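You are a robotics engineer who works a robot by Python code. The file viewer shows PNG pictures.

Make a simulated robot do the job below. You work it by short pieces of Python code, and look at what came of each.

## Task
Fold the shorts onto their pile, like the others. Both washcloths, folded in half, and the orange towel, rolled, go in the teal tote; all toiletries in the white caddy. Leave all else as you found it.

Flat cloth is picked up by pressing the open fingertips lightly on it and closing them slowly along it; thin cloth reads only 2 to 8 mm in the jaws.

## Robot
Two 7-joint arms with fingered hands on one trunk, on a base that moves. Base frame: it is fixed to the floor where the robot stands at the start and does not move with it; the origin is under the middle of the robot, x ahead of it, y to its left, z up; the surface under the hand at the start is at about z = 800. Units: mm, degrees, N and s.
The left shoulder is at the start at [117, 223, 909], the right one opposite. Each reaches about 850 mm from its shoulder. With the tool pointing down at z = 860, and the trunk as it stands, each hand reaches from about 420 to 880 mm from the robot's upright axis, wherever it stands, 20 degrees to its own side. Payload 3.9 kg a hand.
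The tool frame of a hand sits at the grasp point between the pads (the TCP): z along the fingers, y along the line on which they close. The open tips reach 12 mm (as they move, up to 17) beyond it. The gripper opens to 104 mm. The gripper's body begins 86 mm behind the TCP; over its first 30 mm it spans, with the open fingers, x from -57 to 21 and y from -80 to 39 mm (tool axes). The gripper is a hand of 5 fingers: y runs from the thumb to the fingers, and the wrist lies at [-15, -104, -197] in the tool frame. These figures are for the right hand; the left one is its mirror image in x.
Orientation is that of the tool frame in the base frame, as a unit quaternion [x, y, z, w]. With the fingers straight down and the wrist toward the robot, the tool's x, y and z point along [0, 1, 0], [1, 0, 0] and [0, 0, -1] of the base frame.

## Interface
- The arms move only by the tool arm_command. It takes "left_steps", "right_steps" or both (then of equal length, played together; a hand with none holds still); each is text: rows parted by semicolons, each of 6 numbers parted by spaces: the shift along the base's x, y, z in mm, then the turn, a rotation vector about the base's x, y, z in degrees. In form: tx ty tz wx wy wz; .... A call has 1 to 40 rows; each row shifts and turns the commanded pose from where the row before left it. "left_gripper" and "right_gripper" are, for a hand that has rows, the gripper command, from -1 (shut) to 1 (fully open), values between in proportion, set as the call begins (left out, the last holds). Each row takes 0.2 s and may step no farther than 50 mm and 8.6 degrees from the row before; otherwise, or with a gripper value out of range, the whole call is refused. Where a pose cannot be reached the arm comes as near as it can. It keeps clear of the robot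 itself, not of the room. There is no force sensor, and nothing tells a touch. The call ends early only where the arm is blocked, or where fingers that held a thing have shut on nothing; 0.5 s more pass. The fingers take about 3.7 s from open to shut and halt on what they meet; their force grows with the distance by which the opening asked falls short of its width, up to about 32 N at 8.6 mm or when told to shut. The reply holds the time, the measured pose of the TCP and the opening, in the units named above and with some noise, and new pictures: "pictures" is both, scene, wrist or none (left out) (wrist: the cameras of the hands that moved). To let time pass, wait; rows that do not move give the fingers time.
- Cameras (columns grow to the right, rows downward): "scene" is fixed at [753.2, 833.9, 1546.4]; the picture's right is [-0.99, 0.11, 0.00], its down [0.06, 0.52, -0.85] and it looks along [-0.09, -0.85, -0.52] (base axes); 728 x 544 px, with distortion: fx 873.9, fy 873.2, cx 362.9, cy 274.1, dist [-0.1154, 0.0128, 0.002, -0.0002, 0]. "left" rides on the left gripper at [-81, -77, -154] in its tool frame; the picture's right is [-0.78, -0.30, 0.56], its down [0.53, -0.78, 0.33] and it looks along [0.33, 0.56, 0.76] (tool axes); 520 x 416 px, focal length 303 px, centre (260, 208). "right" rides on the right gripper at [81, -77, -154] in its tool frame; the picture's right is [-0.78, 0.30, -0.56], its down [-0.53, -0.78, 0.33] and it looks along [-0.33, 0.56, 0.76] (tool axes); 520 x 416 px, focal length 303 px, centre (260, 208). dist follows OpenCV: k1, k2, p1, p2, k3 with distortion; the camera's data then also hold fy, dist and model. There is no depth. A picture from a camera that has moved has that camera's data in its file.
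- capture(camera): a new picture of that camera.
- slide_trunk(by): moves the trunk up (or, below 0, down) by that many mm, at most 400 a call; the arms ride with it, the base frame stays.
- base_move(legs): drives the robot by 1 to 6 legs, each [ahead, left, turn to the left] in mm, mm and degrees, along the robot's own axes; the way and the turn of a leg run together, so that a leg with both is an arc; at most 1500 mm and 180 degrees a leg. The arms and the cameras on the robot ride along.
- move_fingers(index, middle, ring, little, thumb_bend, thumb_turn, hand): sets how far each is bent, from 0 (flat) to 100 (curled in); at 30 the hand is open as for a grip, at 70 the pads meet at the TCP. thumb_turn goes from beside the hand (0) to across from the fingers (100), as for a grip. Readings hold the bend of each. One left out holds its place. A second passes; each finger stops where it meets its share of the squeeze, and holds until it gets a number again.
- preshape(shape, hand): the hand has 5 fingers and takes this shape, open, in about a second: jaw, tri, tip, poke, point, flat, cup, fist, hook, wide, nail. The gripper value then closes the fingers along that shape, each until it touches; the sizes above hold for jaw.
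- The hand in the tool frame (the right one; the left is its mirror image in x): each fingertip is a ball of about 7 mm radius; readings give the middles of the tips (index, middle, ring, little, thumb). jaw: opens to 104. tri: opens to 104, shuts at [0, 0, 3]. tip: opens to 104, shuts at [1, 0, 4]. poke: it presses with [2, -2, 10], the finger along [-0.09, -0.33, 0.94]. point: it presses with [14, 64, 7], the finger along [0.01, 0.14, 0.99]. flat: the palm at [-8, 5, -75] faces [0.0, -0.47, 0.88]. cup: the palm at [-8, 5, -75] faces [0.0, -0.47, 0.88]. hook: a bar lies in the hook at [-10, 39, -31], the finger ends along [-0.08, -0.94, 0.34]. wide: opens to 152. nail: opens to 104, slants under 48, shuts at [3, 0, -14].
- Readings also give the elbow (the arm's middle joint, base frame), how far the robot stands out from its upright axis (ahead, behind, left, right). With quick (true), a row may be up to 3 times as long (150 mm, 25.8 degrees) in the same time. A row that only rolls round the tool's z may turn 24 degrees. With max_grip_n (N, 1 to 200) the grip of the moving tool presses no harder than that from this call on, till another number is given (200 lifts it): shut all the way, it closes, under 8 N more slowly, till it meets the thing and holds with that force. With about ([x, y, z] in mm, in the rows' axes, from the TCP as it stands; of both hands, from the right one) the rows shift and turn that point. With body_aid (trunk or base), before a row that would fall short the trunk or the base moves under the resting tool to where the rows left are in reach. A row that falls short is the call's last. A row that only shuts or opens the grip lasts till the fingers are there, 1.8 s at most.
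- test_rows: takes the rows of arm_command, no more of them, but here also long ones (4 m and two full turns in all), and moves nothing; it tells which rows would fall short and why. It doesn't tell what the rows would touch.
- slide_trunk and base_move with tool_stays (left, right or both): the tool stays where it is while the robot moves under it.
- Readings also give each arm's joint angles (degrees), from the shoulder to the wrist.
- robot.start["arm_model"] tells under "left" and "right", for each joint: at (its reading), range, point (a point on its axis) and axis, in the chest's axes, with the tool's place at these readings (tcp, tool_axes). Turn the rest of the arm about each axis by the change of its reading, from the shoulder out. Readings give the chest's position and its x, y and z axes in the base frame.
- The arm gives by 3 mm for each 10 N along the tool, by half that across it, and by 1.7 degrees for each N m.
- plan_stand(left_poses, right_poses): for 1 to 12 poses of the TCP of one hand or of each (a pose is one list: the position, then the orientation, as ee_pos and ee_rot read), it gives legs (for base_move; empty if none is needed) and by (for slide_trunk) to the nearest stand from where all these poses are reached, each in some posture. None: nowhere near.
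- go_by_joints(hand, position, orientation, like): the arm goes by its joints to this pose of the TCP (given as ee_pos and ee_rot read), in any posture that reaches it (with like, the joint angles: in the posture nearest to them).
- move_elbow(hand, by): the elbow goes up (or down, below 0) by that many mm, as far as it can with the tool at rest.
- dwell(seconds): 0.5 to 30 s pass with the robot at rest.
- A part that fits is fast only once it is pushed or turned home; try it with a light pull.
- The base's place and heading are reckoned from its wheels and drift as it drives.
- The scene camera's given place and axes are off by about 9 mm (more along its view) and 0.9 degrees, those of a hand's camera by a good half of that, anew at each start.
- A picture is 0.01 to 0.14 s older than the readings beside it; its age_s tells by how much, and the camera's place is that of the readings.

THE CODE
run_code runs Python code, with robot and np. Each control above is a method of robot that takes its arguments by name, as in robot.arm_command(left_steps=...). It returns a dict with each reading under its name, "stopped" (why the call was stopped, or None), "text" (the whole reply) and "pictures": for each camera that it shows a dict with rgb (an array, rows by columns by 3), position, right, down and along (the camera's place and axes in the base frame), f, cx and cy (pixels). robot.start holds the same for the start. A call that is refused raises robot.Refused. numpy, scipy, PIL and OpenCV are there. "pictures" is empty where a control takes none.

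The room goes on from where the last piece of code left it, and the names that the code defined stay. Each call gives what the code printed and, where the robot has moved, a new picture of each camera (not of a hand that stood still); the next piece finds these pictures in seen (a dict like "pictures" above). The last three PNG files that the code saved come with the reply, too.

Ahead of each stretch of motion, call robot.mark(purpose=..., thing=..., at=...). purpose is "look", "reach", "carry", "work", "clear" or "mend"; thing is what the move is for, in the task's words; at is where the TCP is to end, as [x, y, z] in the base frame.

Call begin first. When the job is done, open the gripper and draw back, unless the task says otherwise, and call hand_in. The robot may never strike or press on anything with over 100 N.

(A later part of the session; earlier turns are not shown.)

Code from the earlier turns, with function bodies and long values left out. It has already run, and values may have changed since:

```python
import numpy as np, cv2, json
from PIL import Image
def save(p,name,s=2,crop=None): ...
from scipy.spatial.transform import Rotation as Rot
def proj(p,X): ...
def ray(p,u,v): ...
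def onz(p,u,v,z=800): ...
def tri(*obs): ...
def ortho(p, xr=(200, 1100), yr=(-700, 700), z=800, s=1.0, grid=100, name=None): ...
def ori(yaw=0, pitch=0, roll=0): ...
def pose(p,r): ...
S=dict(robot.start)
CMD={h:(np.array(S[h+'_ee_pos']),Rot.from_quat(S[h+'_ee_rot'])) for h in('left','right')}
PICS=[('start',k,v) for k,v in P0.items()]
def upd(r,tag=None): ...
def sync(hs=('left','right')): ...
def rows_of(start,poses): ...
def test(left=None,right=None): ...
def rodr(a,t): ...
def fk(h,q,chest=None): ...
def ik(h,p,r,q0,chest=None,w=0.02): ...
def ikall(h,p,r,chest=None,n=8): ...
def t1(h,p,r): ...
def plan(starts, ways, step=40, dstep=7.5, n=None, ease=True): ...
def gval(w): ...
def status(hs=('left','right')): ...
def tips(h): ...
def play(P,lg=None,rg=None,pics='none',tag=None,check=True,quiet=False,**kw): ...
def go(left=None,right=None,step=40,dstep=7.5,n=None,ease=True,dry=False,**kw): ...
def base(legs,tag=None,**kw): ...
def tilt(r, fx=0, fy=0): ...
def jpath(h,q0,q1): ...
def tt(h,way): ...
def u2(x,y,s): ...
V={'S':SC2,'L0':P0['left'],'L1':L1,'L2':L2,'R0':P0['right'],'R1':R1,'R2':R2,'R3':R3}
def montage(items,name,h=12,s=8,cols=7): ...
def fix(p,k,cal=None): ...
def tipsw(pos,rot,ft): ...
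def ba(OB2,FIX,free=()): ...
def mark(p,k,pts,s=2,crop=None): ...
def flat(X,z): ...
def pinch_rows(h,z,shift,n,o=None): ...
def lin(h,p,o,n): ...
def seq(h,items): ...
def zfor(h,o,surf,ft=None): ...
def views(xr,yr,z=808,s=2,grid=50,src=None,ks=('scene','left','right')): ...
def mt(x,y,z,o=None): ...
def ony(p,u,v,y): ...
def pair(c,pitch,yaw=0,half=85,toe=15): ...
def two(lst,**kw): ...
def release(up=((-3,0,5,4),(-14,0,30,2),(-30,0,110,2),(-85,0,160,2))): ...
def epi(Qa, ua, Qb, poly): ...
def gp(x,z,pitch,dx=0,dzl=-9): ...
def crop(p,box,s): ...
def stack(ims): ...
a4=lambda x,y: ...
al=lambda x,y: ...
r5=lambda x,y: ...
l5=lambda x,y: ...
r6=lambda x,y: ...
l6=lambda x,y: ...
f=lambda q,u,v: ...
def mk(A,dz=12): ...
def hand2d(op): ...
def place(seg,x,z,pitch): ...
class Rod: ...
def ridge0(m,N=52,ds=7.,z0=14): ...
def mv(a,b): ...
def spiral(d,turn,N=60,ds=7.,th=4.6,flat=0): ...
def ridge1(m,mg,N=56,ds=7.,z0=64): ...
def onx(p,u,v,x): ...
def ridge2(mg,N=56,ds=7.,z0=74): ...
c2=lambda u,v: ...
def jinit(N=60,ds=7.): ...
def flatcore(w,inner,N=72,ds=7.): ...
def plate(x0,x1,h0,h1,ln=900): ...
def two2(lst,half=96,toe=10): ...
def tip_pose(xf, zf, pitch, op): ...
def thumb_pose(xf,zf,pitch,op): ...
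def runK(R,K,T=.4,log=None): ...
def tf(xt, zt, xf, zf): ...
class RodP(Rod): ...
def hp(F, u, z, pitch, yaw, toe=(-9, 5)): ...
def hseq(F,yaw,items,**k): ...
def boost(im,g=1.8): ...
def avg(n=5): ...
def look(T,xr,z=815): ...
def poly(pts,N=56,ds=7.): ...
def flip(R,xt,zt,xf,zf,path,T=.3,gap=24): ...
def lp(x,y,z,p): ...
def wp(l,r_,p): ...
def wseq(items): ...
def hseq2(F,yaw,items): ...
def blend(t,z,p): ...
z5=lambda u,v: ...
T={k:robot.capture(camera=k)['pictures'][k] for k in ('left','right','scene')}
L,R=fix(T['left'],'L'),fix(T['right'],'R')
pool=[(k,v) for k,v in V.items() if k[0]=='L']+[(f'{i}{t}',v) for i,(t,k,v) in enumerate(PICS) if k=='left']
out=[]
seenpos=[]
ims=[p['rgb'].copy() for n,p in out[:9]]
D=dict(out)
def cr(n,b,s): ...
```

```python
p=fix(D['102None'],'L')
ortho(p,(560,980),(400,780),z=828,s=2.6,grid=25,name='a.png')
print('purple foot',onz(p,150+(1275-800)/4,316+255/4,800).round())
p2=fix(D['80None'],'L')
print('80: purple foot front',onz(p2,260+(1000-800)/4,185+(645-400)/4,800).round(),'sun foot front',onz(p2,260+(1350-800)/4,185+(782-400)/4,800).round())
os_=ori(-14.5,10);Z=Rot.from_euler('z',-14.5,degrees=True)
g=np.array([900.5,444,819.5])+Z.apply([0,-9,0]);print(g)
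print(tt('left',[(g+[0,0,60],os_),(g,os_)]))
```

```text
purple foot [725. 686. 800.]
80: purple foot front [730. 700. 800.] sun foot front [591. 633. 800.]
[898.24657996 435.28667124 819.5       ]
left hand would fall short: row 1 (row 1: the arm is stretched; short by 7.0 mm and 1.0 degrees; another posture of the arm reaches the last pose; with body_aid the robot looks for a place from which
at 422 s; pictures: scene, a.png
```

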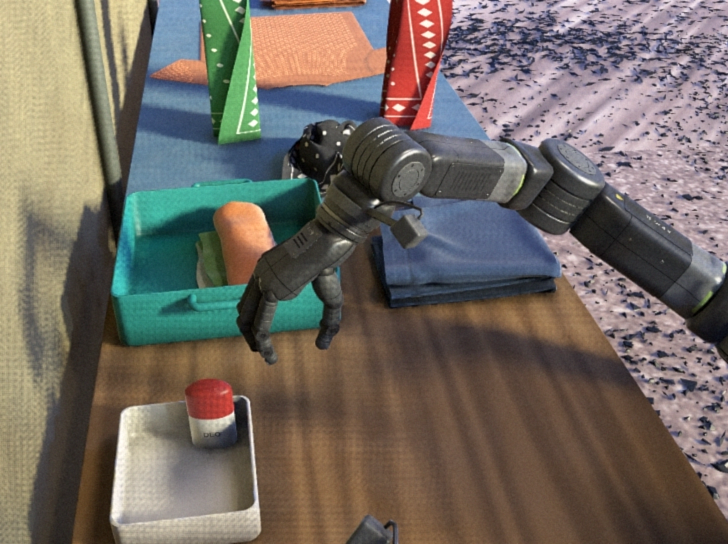

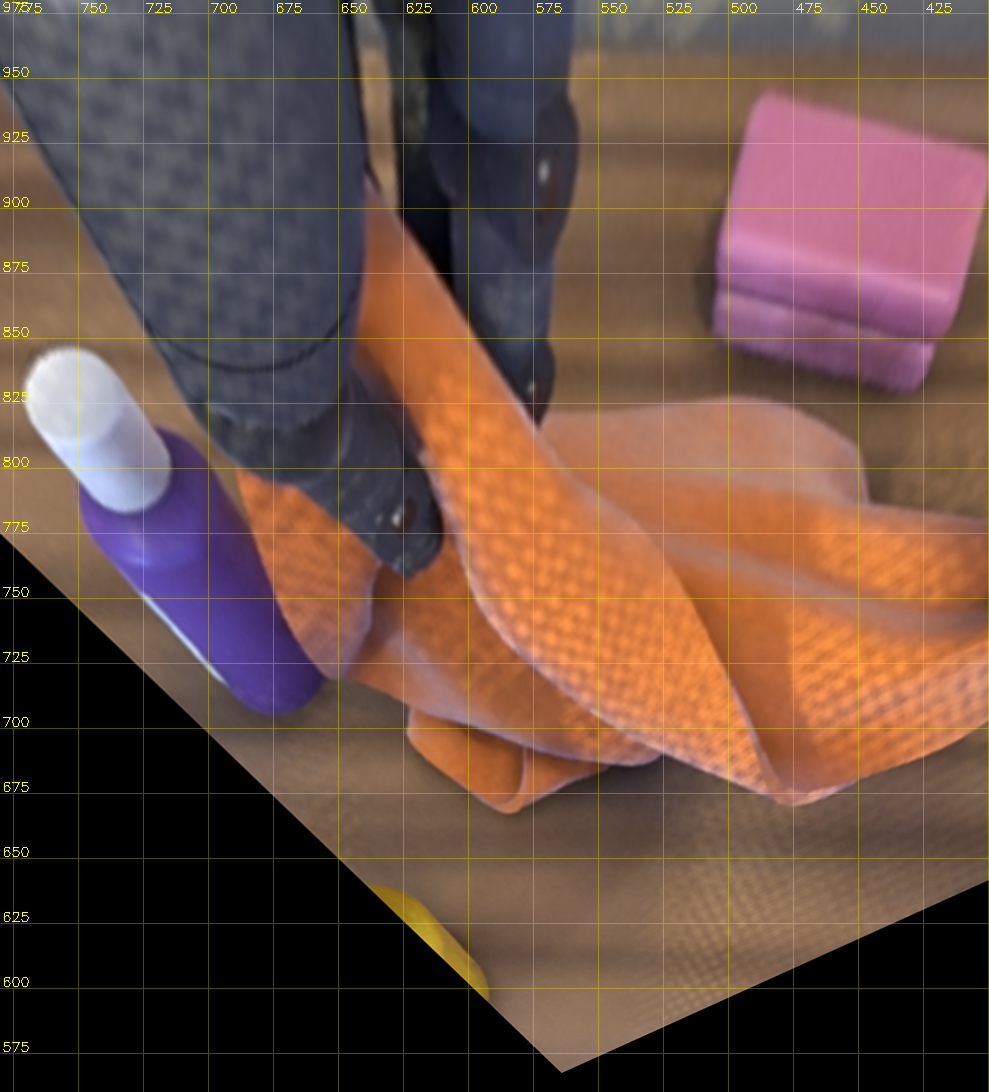

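```python
g[2]=819.5
wl=[(g+Z.apply([-22,8,70]),ori(-10,15)),(g+Z.apply([-4,0,28]),ori(-14.5,13)),(g+[0,0,8],ori(-14.5,10.8)),(g,os_)]
pr=CMD['right'][0];B=np.array(S['robot x, y, heading'][:2]+[0])
wr=[(pr+[-110,-25,0],ori(8,0)),(pr+[-190,-55,-5],ori(3,0)),(pr+[-225,-66,-8],ori(1,0)),(pr+[-240,-70,-10],ori(0,0))]
P=go(left=wl,right=wr,step=40,dry=True);print(len(P['left']));print(np.round([p for p,o in P['left']]))
```

```text
every row is in reach
left fingertips at the last pose, as now bent (base frame): [[941.0, 417.0, 824.0], [945.0, 434.0, 824.0], [949.0, 449.0, 828.0], [952.0, 465.0, 842.0], [853.0, 446.0, 808.0]]
right fingertips at the last pose, as now bent (base frame): [[538.0, -23.0, 976.0], [538.0, -40.0, 976.0], [539.0, -57.0, 980.0], [540.0, -71.0, 992.0], [479.0, -29.0, 977.0]]
8
[[846. 505. 951.]
 [861. 477. 926.]
 [873. 456. 903.]
 [882. 446. 883.]
 [889. 440. 865.]
 [894. 436. 848.]
 [898. 435. 829.]
 [898. 435. 820.]]
at 422 s; pictures: scene
```

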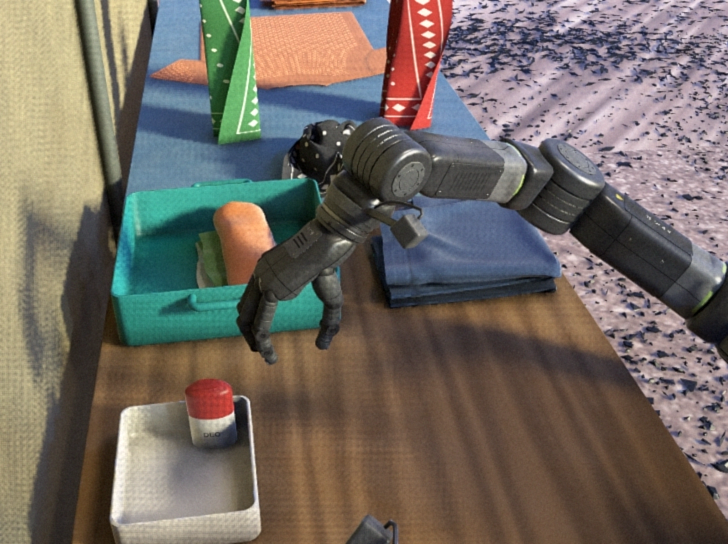

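```python
robot.mark(purpose='reach',thing='soap box (toiletries)',at=g.round().tolist())
P=go(left=wl,right=wr,step=32,dry=True)
r=play(P,lg=83,pics='wrist');T=r['pictures']
print(tips('left').round())
save(T['left'],'b.png',2.4)
```

```text
every row is in reach
left fingertips at the last pose, as now bent (base frame): [[941.0, 417.0, 823.0], [945.0, 434.0, 823.0], [949.0, 449.0, 828.0], [952.0, 465.0, 842.0], [853.0, 446.0, 808.0]]
right fingertips at the last pose, as now bent (base frame): [[538.0, -23.0, 976.0], [538.0, -40.0, 976.0], [539.0, -57.0, 980.0], [540.0, -71.0, 992.0], [479.0, -29.0, 977.0]]
t 425.2 rows 9
left [898.1 434.  819.5] err [-0.1 -1.3  0. ] [ 0.2  0.1 -0.2] w 82.8 bend [38.0, 38.0, 38.0, 39.0, 38.0, 99.0] q [116, 17, -71, 28, 77, -56, -5] elb [471.0, 519.0, 938.0]
right [509.8 -28.7 979.8] err [ 1.1 -0.8 -0.8] [ 0.2  0.2 -0.2] w 44.8 bend [53.0, 53.0, 53.0, 53.0, 51.0, 100.0] q [154, 60, -84, 115, 97, -98, 55] elb [277.0, -276.0, 1030.0]
[[943. 416. 824.]
 [947. 432. 823.]
 [951. 447. 828.]
 [954. 463. 843.]
 [852. 447. 808.]]
at 425 s; pictures: scene, right, left, b.png
```

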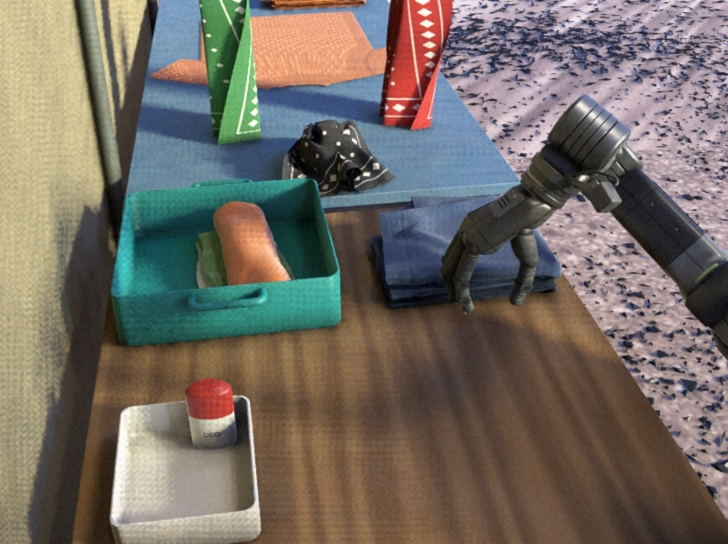

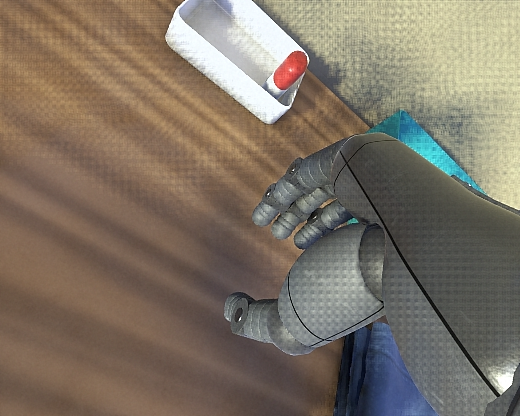

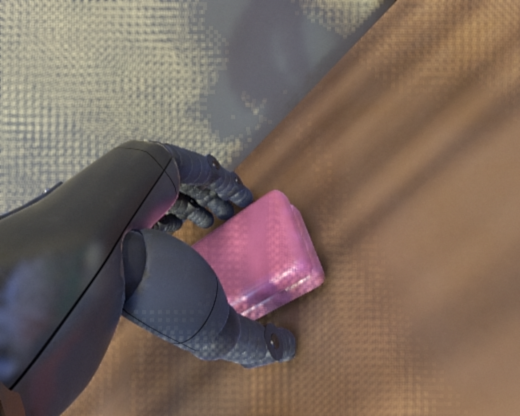

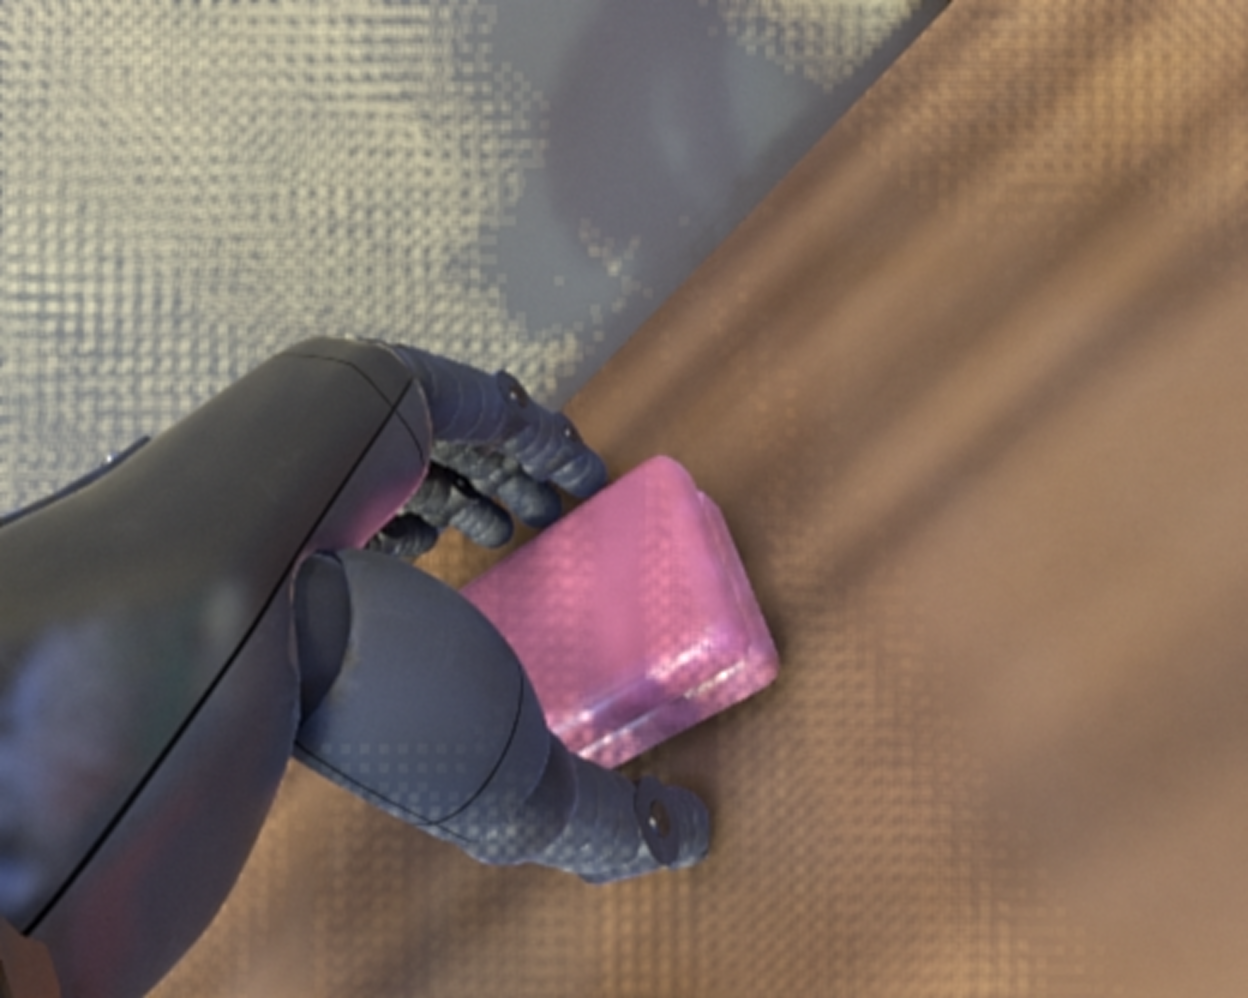

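```python
r=play({'left':[CMD['left']]},lg=0,max_grip_n=12,pics='wrist');T1=r['pictures']
print(tips('left').round())
assert 54<S['left_width']<70
robot.mark(purpose='carry',thing='soap box (toiletries)',at=[893,78,824])
wl=[(g+[-2,0,16],ori(-14.5,11)),(g+[-14,-25,56],ori(-12,14)),(np.array([874,350,896]),ori(-6,15.5)),(np.array([868,268,898]),ori(0,15))]
r=go(left=wl,step=32,pics='wrist');T=r['pictures']
save(np.hstack([T1['left']['rgb'],T['left']['rgb']]),'b.png',1.5)
```

```text
t 426.9 rows 1
left [898.2 435.1 819.1] err [-0.  -0.2 -0.4] [ 0.3 -0.  -0.1] w 54.8 bend [49.0, 49.0, 49.0, 34.0, 49.0, 99.0] q [116, 17, -71, 28, 77, -56, -5] elb [470.0, 520.0, 938.0]
[[930. 420. 821.]
 [934. 437. 821.]
 [938. 452. 825.]
 [958. 464. 845.]
 [864. 443. 810.]]
t 429.0 rows 8
left [866.8 267.2 897.3] err [-1.2 -0.8 -0.7] [ 0.1 -0.   0.2] w 54.4 bend [50.0, 50.0, 49.0, 34.0, 49.0, 99.0] q [125, 5, -82, 42, 59, -64, 42] elb [471.0, 451.0, 984.0]
at 429 s; pictures: scene, left, b.png
```

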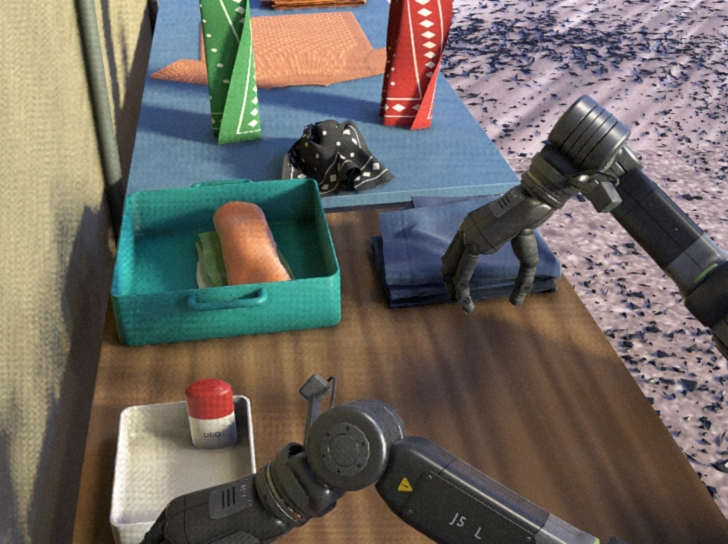

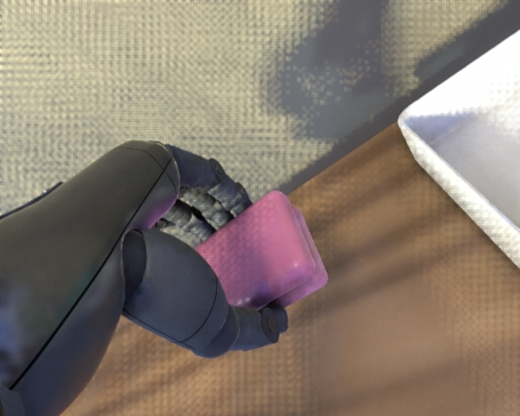

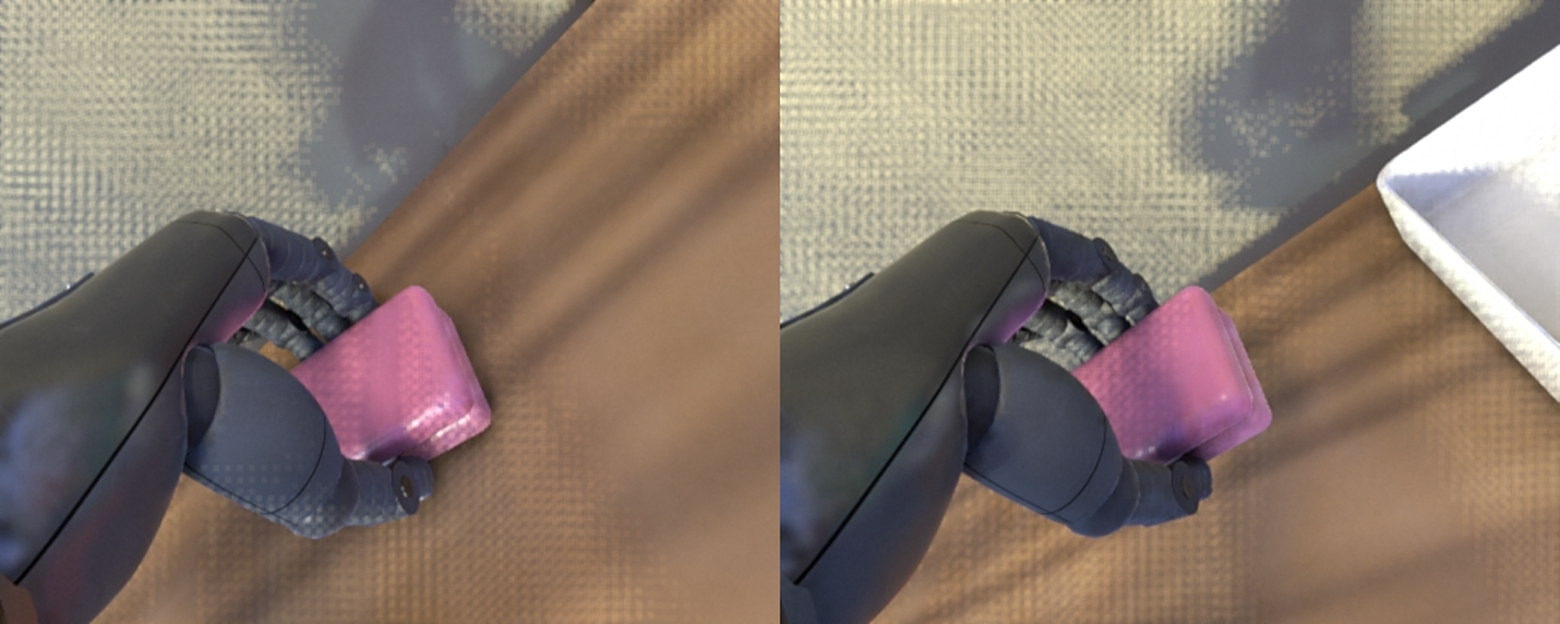

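```python
r=base([[2,-190,0]])
T={k:robot.capture(camera=k)['pictures'][k] for k in ('left','right','scene')}
L,R=fix(T['left'],'L'),fix(T['right'],'R')
Image.fromarray(np.vstack([ortho(c,(780,990),(-90,190),z=853,s=3,grid=25) for c in(L,R)])).save('a.png')
```

```text
base None [33.0, 36.6, -0.4] 431.0
left [867.9  77.9 897.4] err [0. 0. 0.] [0. 0. 0.] w 54.4 bend [50.0, 50.0, 50.0, 34.0, 49.0, 100.0] q [125, 5, -82, 42, 59, -64, 42] elb [472.0, 261.9, 984.1]
right [ 510.4 -218.4  979. ] err [0. 0. 0.] [0. 0. 0.] w 44.8 bend [53.0, 53.0, 53.0, 53.0, 51.0, 100.0] q [154, 60, -84, 115, 97, -98, 55] elb [278.0, -464.0, 1030.0]
at 431 s; pictures: scene, right, left, a.png
```

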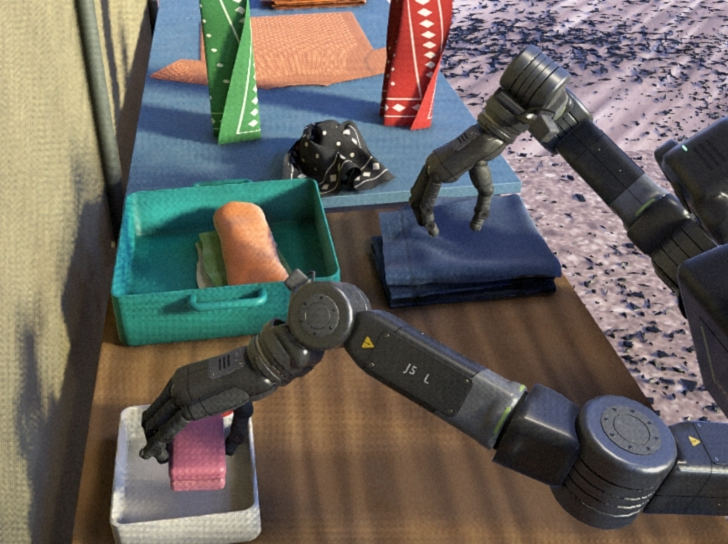

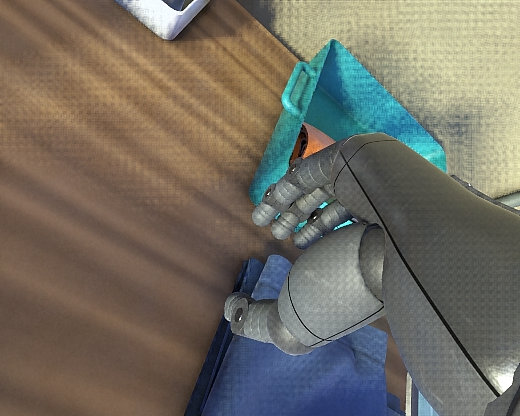

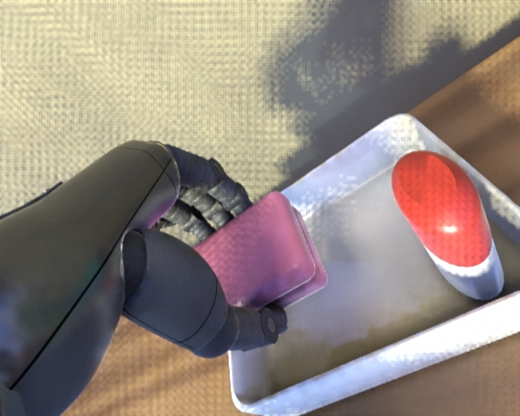

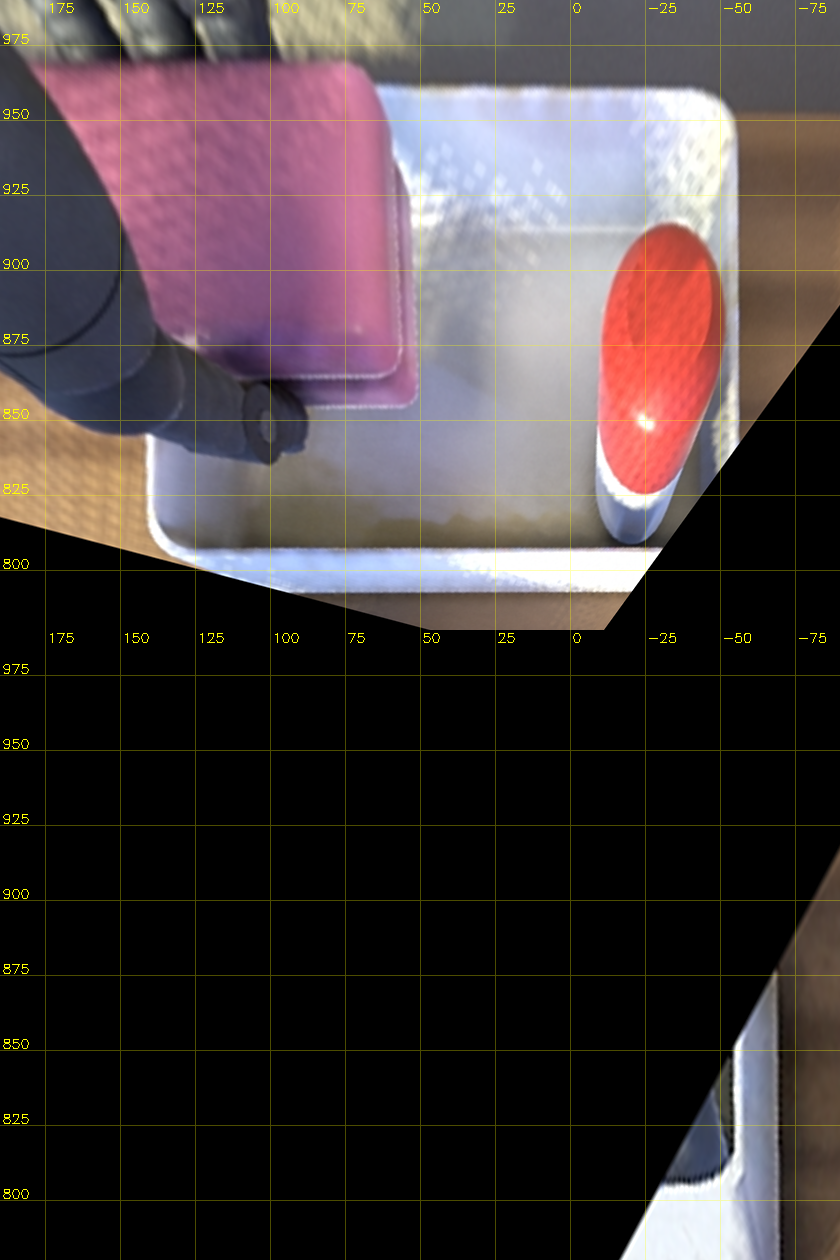

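```python
robot.mark(purpose='carry',thing='soap box (toiletries)',at=[892,73,823])
o=ori(0,10)
P={'left':seq('left',[(np.array([881,74,872.]),ori(0,13.8),2),(np.array([889,73,846.]),ori(0,11.8),2),(np.array([891.5,73,831.]),ori(0,10.4),1),(np.array([892,73,825.]),o,1),(np.array([892,73,822.6]),o,1)])}
r=play(P,pics='both');T=r['pictures']
save(boost(avg()),'c.png',6,(100,370,300,544))
```

```text
t 432.7 rows 7
left [893.1  73.4 824.2] err [1.1 0.4 1.6] [ 0.  -0.1 -0.1] w 54.4 bend [50.0, 50.0, 50.0, 34.0, 49.0, 100.0] q [120, -8, -79, 15, 62, -57, 28] elb [470.0, 190.0, 955.0]
at 433 s; pictures: scene, left, c.png
```

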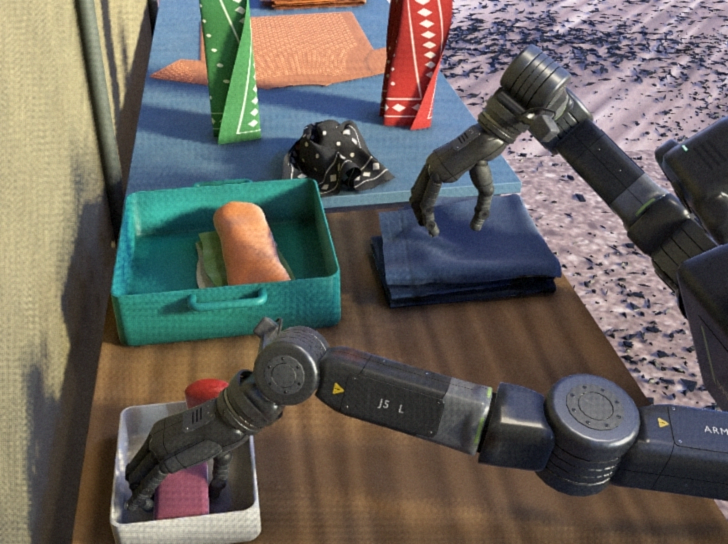

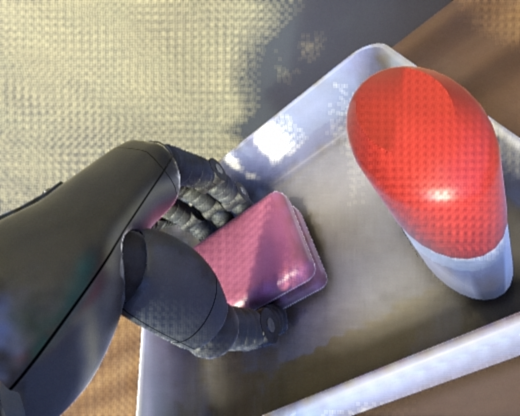

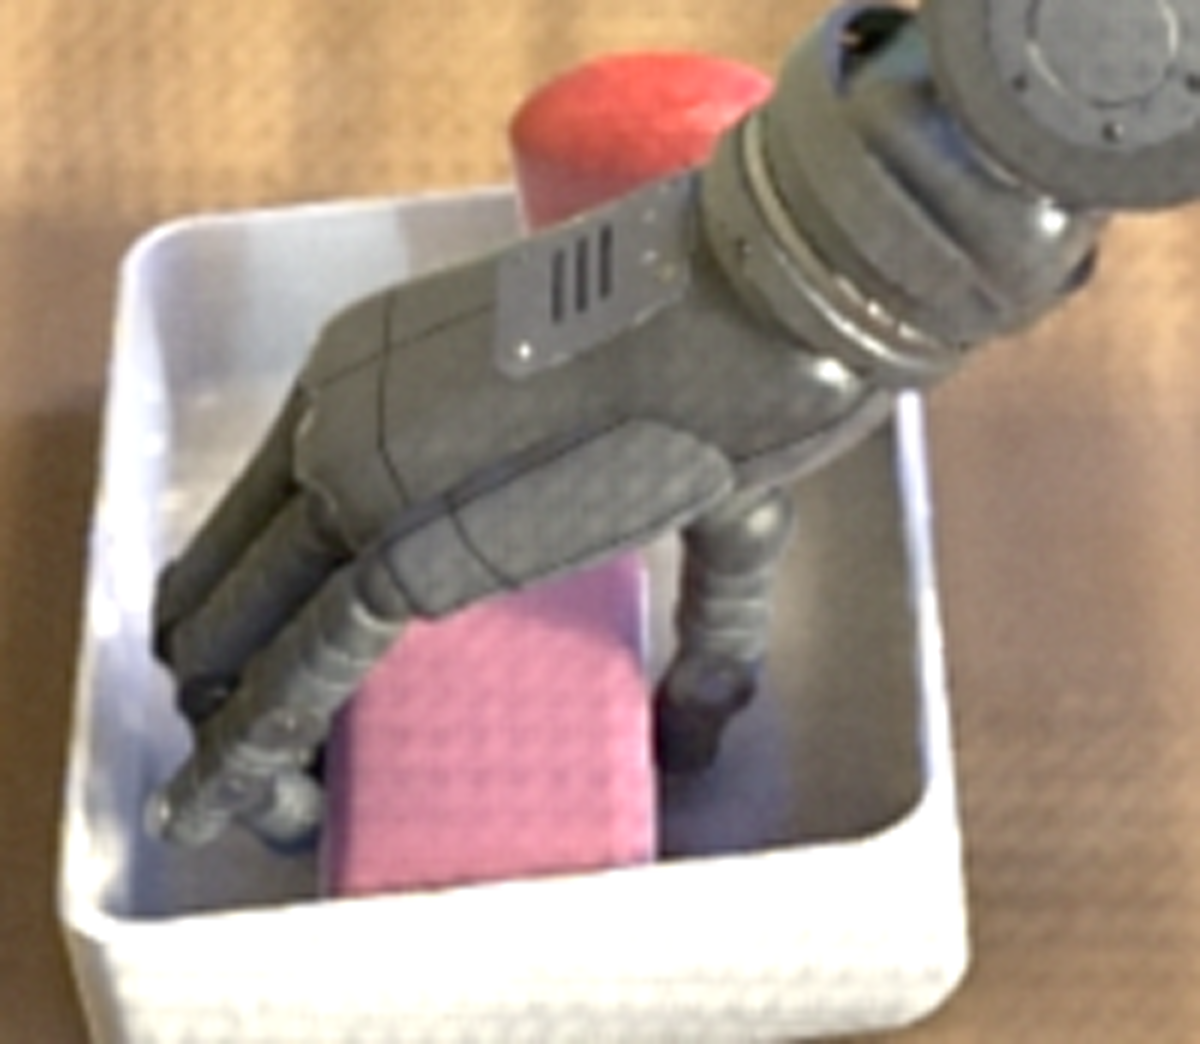

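```python
robot.mark(purpose='clear',thing='soap box (toiletries)',at=[878,76,880])
p,o=CMD['left']
P={'left':[(p+[0,0,1.5],o)]*3+seq('left',[(p+[-1,0,12],ori(0,11)),][:0])}
P['left']+=[(p+[-1,0,10],ori(0,10.8)),(p+[-4,0,30],ori(0,12.2)),(p+[-14,3,60],ori(0,13.5))]
r=play(P,lg=71)
robot.mark(purpose='reach',thing='sunscreen (toiletries)',at=[609,614,875])
r=go(left=[((845,130,935),ori(3,11)),((730,350,972),ori(18,7)),((600,598,966),ori(30,5))],lg=78,step=48,pics='both');T=r['pictures']
L=fix(T['left'],'L');print(L['position'].round())
ortho(L,(540,860),(500,800),z=800,s=3.4,grid=20,name='a.png')
save(T['left'],'b.png',2.4)
```

```text
t 435.2 rows 6
left [877.7  77.3 883.5] err [-0.3  1.3  0.9] [-0.3  0.1  0.1] w 70.8 bend [43.0, 43.0, 43.0, 42.0, 43.0, 99.0] q [123, 1, -79, 34, 58, -63, 37] elb [473.0, 241.0, 975.0]
t 439.1 rows 14
left [600.9 599.2 966.5] err [0.9 1.2 0.5] [-0.1  0.2 -0.1] w 76.8 bend [41.0, 40.0, 41.0, 40.0, 40.0, 99.0] q [136, 73, -73, 80, 66, -95, 28] elb [255.0, 565.0, 960.0]
[ 562.  479. 1111.]
at 439 s; pictures: scene, left, a.png, b.png
```

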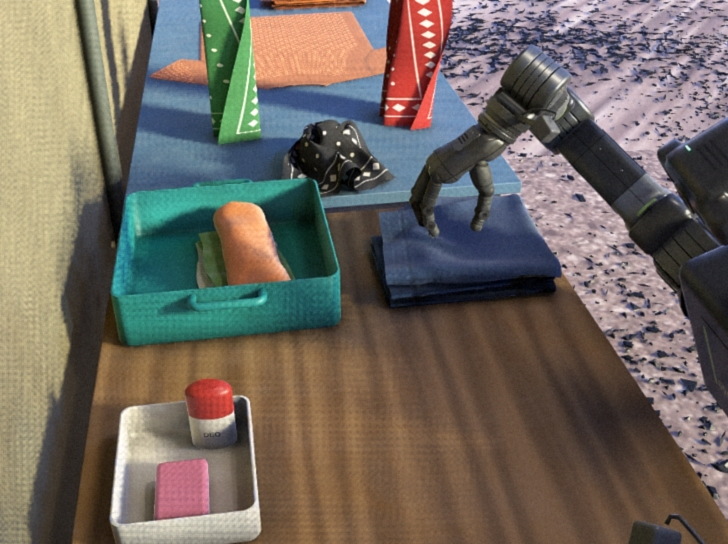

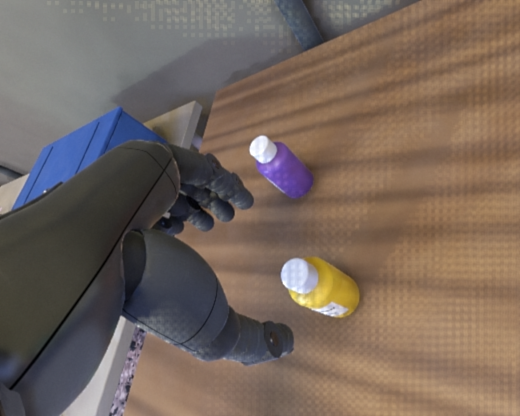

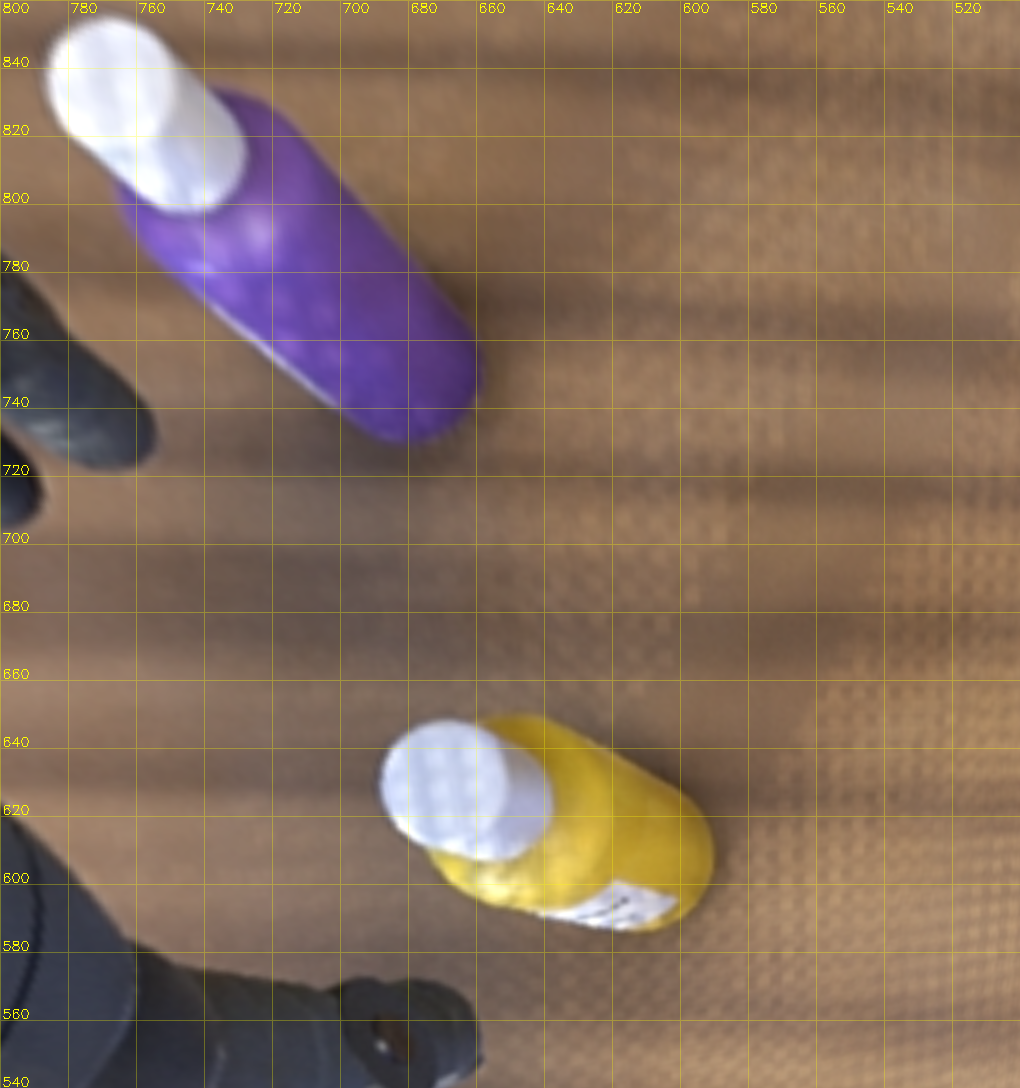

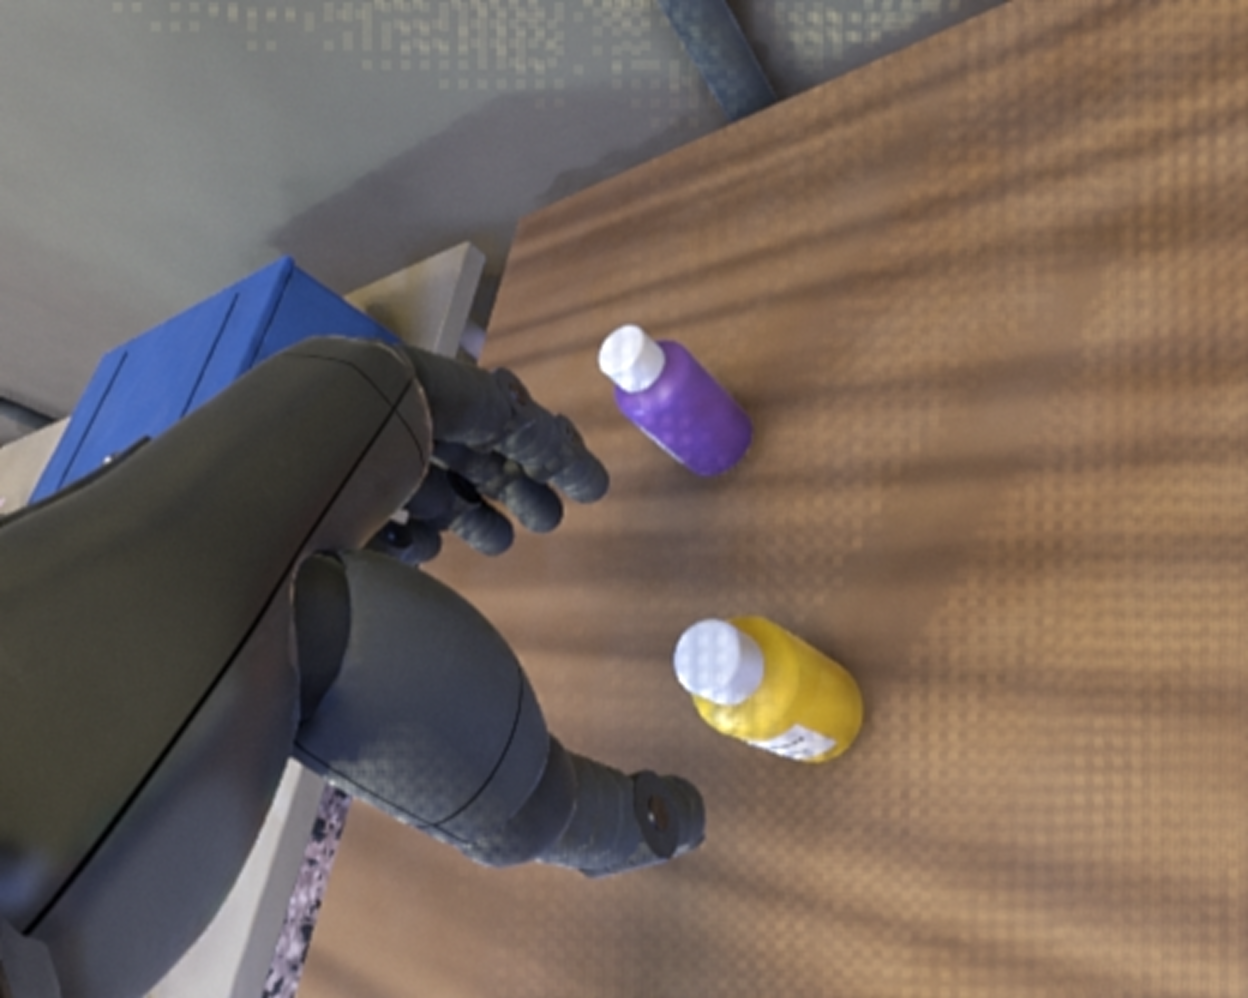

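```python
o=ori(30,10);g=np.array([608.7,609.8,889.])
robot.mark(purpose='reach',thing='sunscreen (toiletries)',at=g.round().tolist())
r=go(left=[(g+[-1,-1,36],ori(30,8.5)),(g,o)],lg=52,step=22,pics='wrist');T1=r['pictures']
L=fix(T1['left'],'L')
ortho(L,(570,650),(570,650),z=894,s=8,grid=10,name='a.png')
print(tips('left').round(1))
```

```text
t 440.5 rows 5
left [608.9 610.4 889.8] err [0.2 0.6 0.8] [-0.1 -0.1  0.1] w 52.0 bend [50.0, 50.0, 50.0, 50.0, 50.0, 100.0] q [125, 83, -75, 91, 64, -79, 36] elb [213.0, 580.0, 928.0]
[[640.5 622.3 891.6]
 [631.6 636.3 891.8]
 [624.6 650.  895.9]
 [616.2 665.2 907.9]
 [580.5 594.  880.2]]
at 440 s; pictures: scene, left, a.png
```

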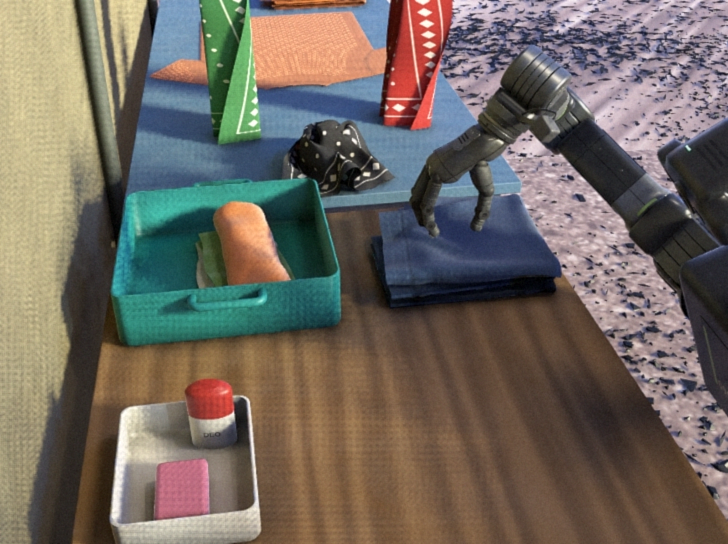

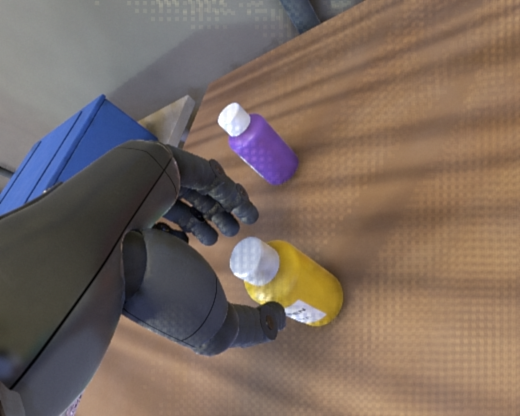

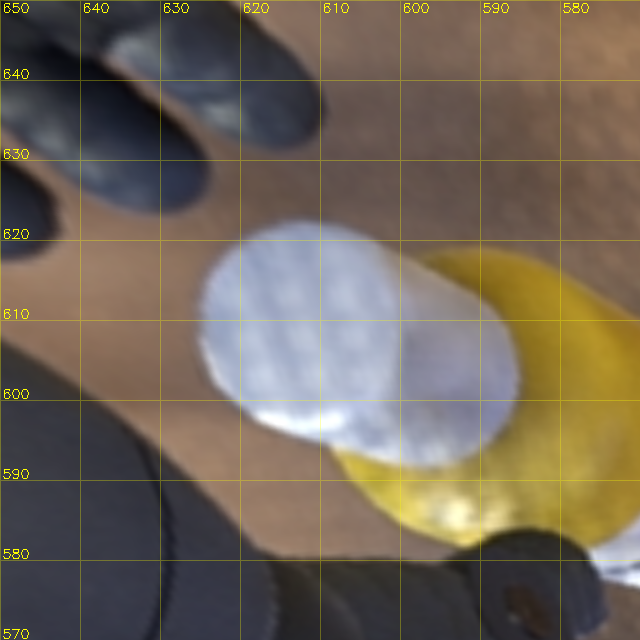

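```python
g[2]=887
r=play({'left':[(g,o)]*5},lg=0,max_grip_n=14,pics='wrist');T1=r['pictures']
print(tips('left').round(1))
assert 16<S['left_width']<30
robot.mark(purpose='carry',thing='sunscreen (toiletries)',at=[836,22,891])
o2=ori(-12,10)
P=go(left=[(g+[0,-2,22],o),(g+[30,-70,66],ori(25,10)),((760,260,962),ori(3,10)),((824,60,960),ori(-10,10)),((831,24,953),o2)],step=46,dry=True)
r=play(P,pics='both');T=r['pictures']
L=fix(T['left'],'L')
save(np.hstack([T1['left']['rgb'],T['left']['rgb']]),'b.png',1.5)
ortho(L,(780,990),(-90,190),z=853,s=3,grid=10,name='a.png')
```

```text
t 441.9 rows 5
left [608.8 610.5 888.6] err [0.1 0.7 1.6] [-0.3 -0.2 -0. ] w 16.8 bend [62.0, 63.0, 64.0, 65.0, 63.0, 100.0] q [125, 83, -75, 91, 64, -79, 36] elb [212.0, 580.0, 927.0]
[[627.1 613.9 887.5]
 [617.  628.3 886.7]
 [608.2 641.2 891.1]
 [598.7 653.4 902.6]
 [592.2 601.4 881.4]]
every row is in reach
left fingertips at the last pose, as now bent (base frame): [[847.0, 16.0, 953.0], [849.0, 33.0, 951.0], [851.0, 49.0, 956.0], [853.0, 65.0, 968.0], [813.0, 29.0, 946.0]]
t 446.4 rows 16
left [831.7  24.9 953.5] err [0.7 0.9 0.5] [-0.4 -0.1 -0. ] w 16.0 bend [62.0, 64.0, 69.0, 69.0, 62.0, 100.0] q [130, -2, -75, 32, 69, -69, 25] elb [461.0, 222.0, 1015.0]
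at 446 s; pictures: scene, left, b.png, a.png
```

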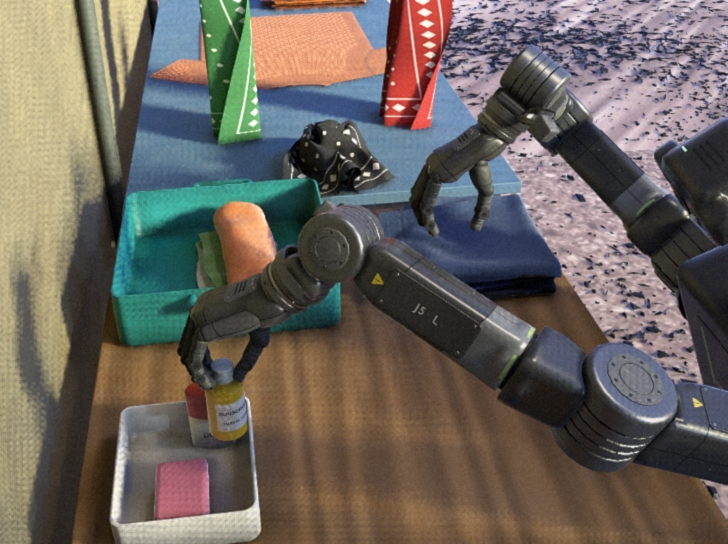

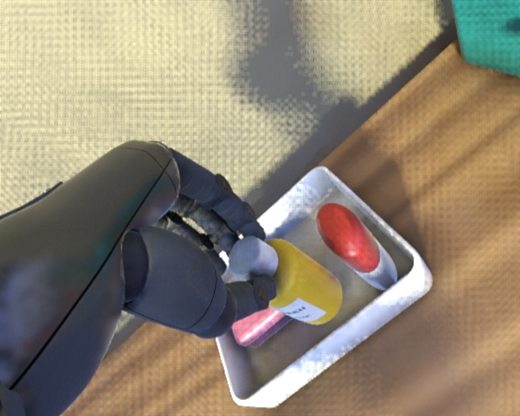

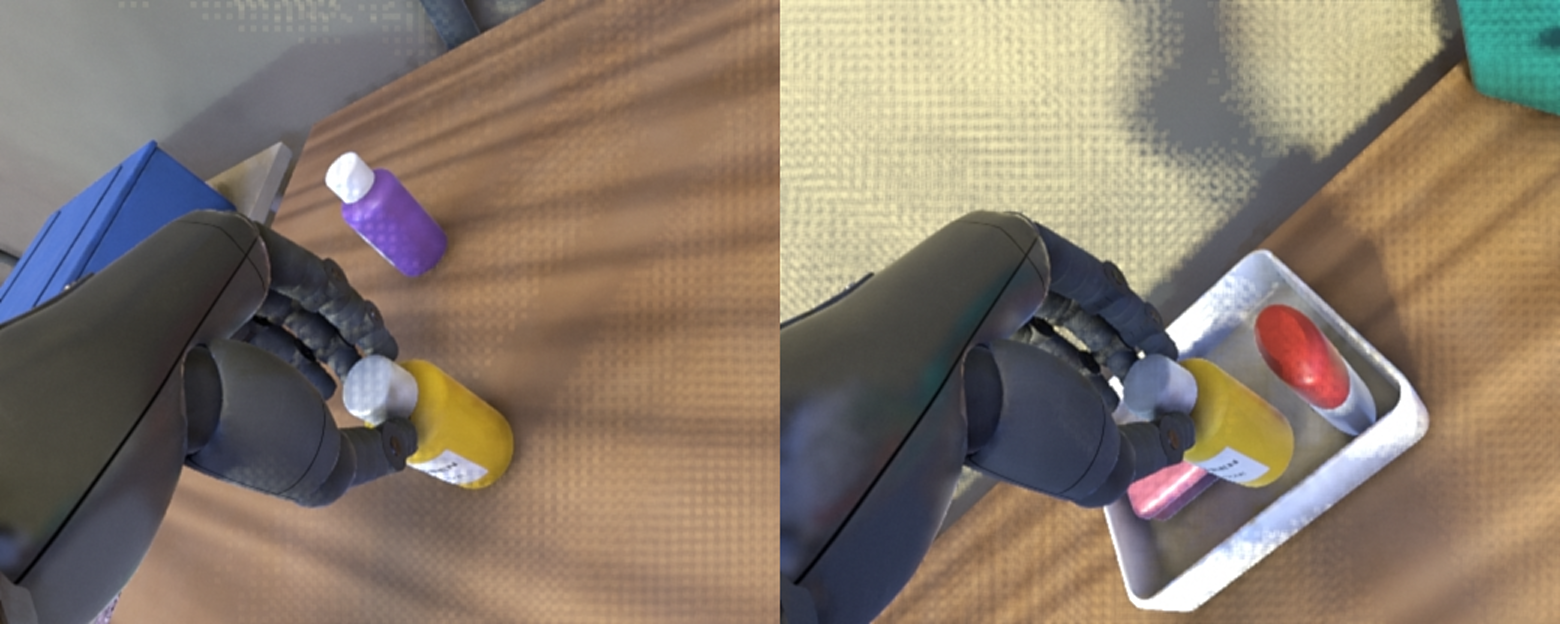

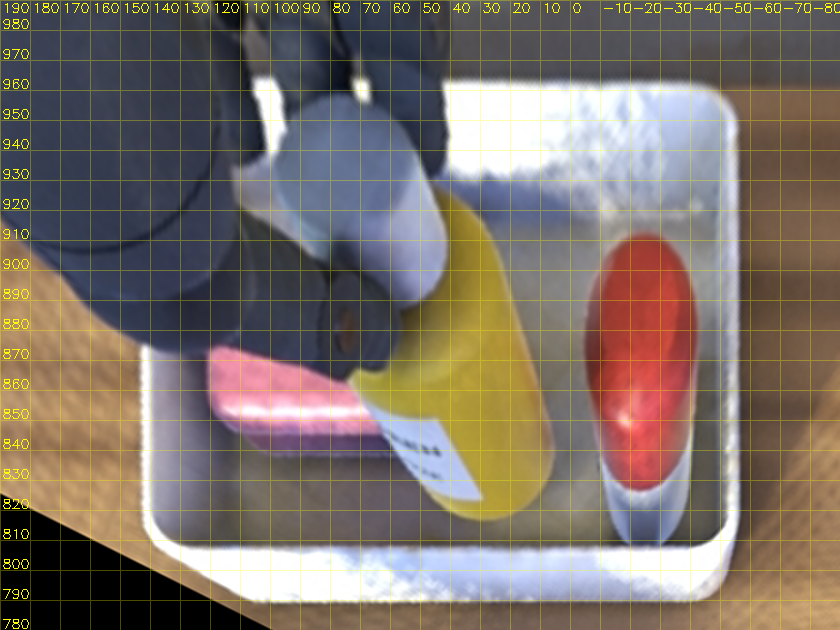

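```python
P={'left':[(np.array([x,y,z]),o2) for x,y,z in[(833,22.5,940),(834.5,22,920),(834.7,22,903),(834.7,22,895),(834.7,22,891.2)]]}
r=play(P,pics='both');T=r['pictures']
save(T['left'],'b.png',2.4);save(boost(avg()),'c.png',6,(100,320,300,544))
```

```text
t 447.8 rows 5
left [834.4  23.6 893.2] err [-0.3  1.6  2. ] [-0.2 -0.2  0.2] w 16.4 bend [63.0, 64.0, 69.0, 69.0, 62.0, 100.0] q [126, 3, -82, 43, 69, -65, 33] elb [470.0, 250.0, 989.0]
at 448 s; pictures: scene, left, b.png, c.png
```

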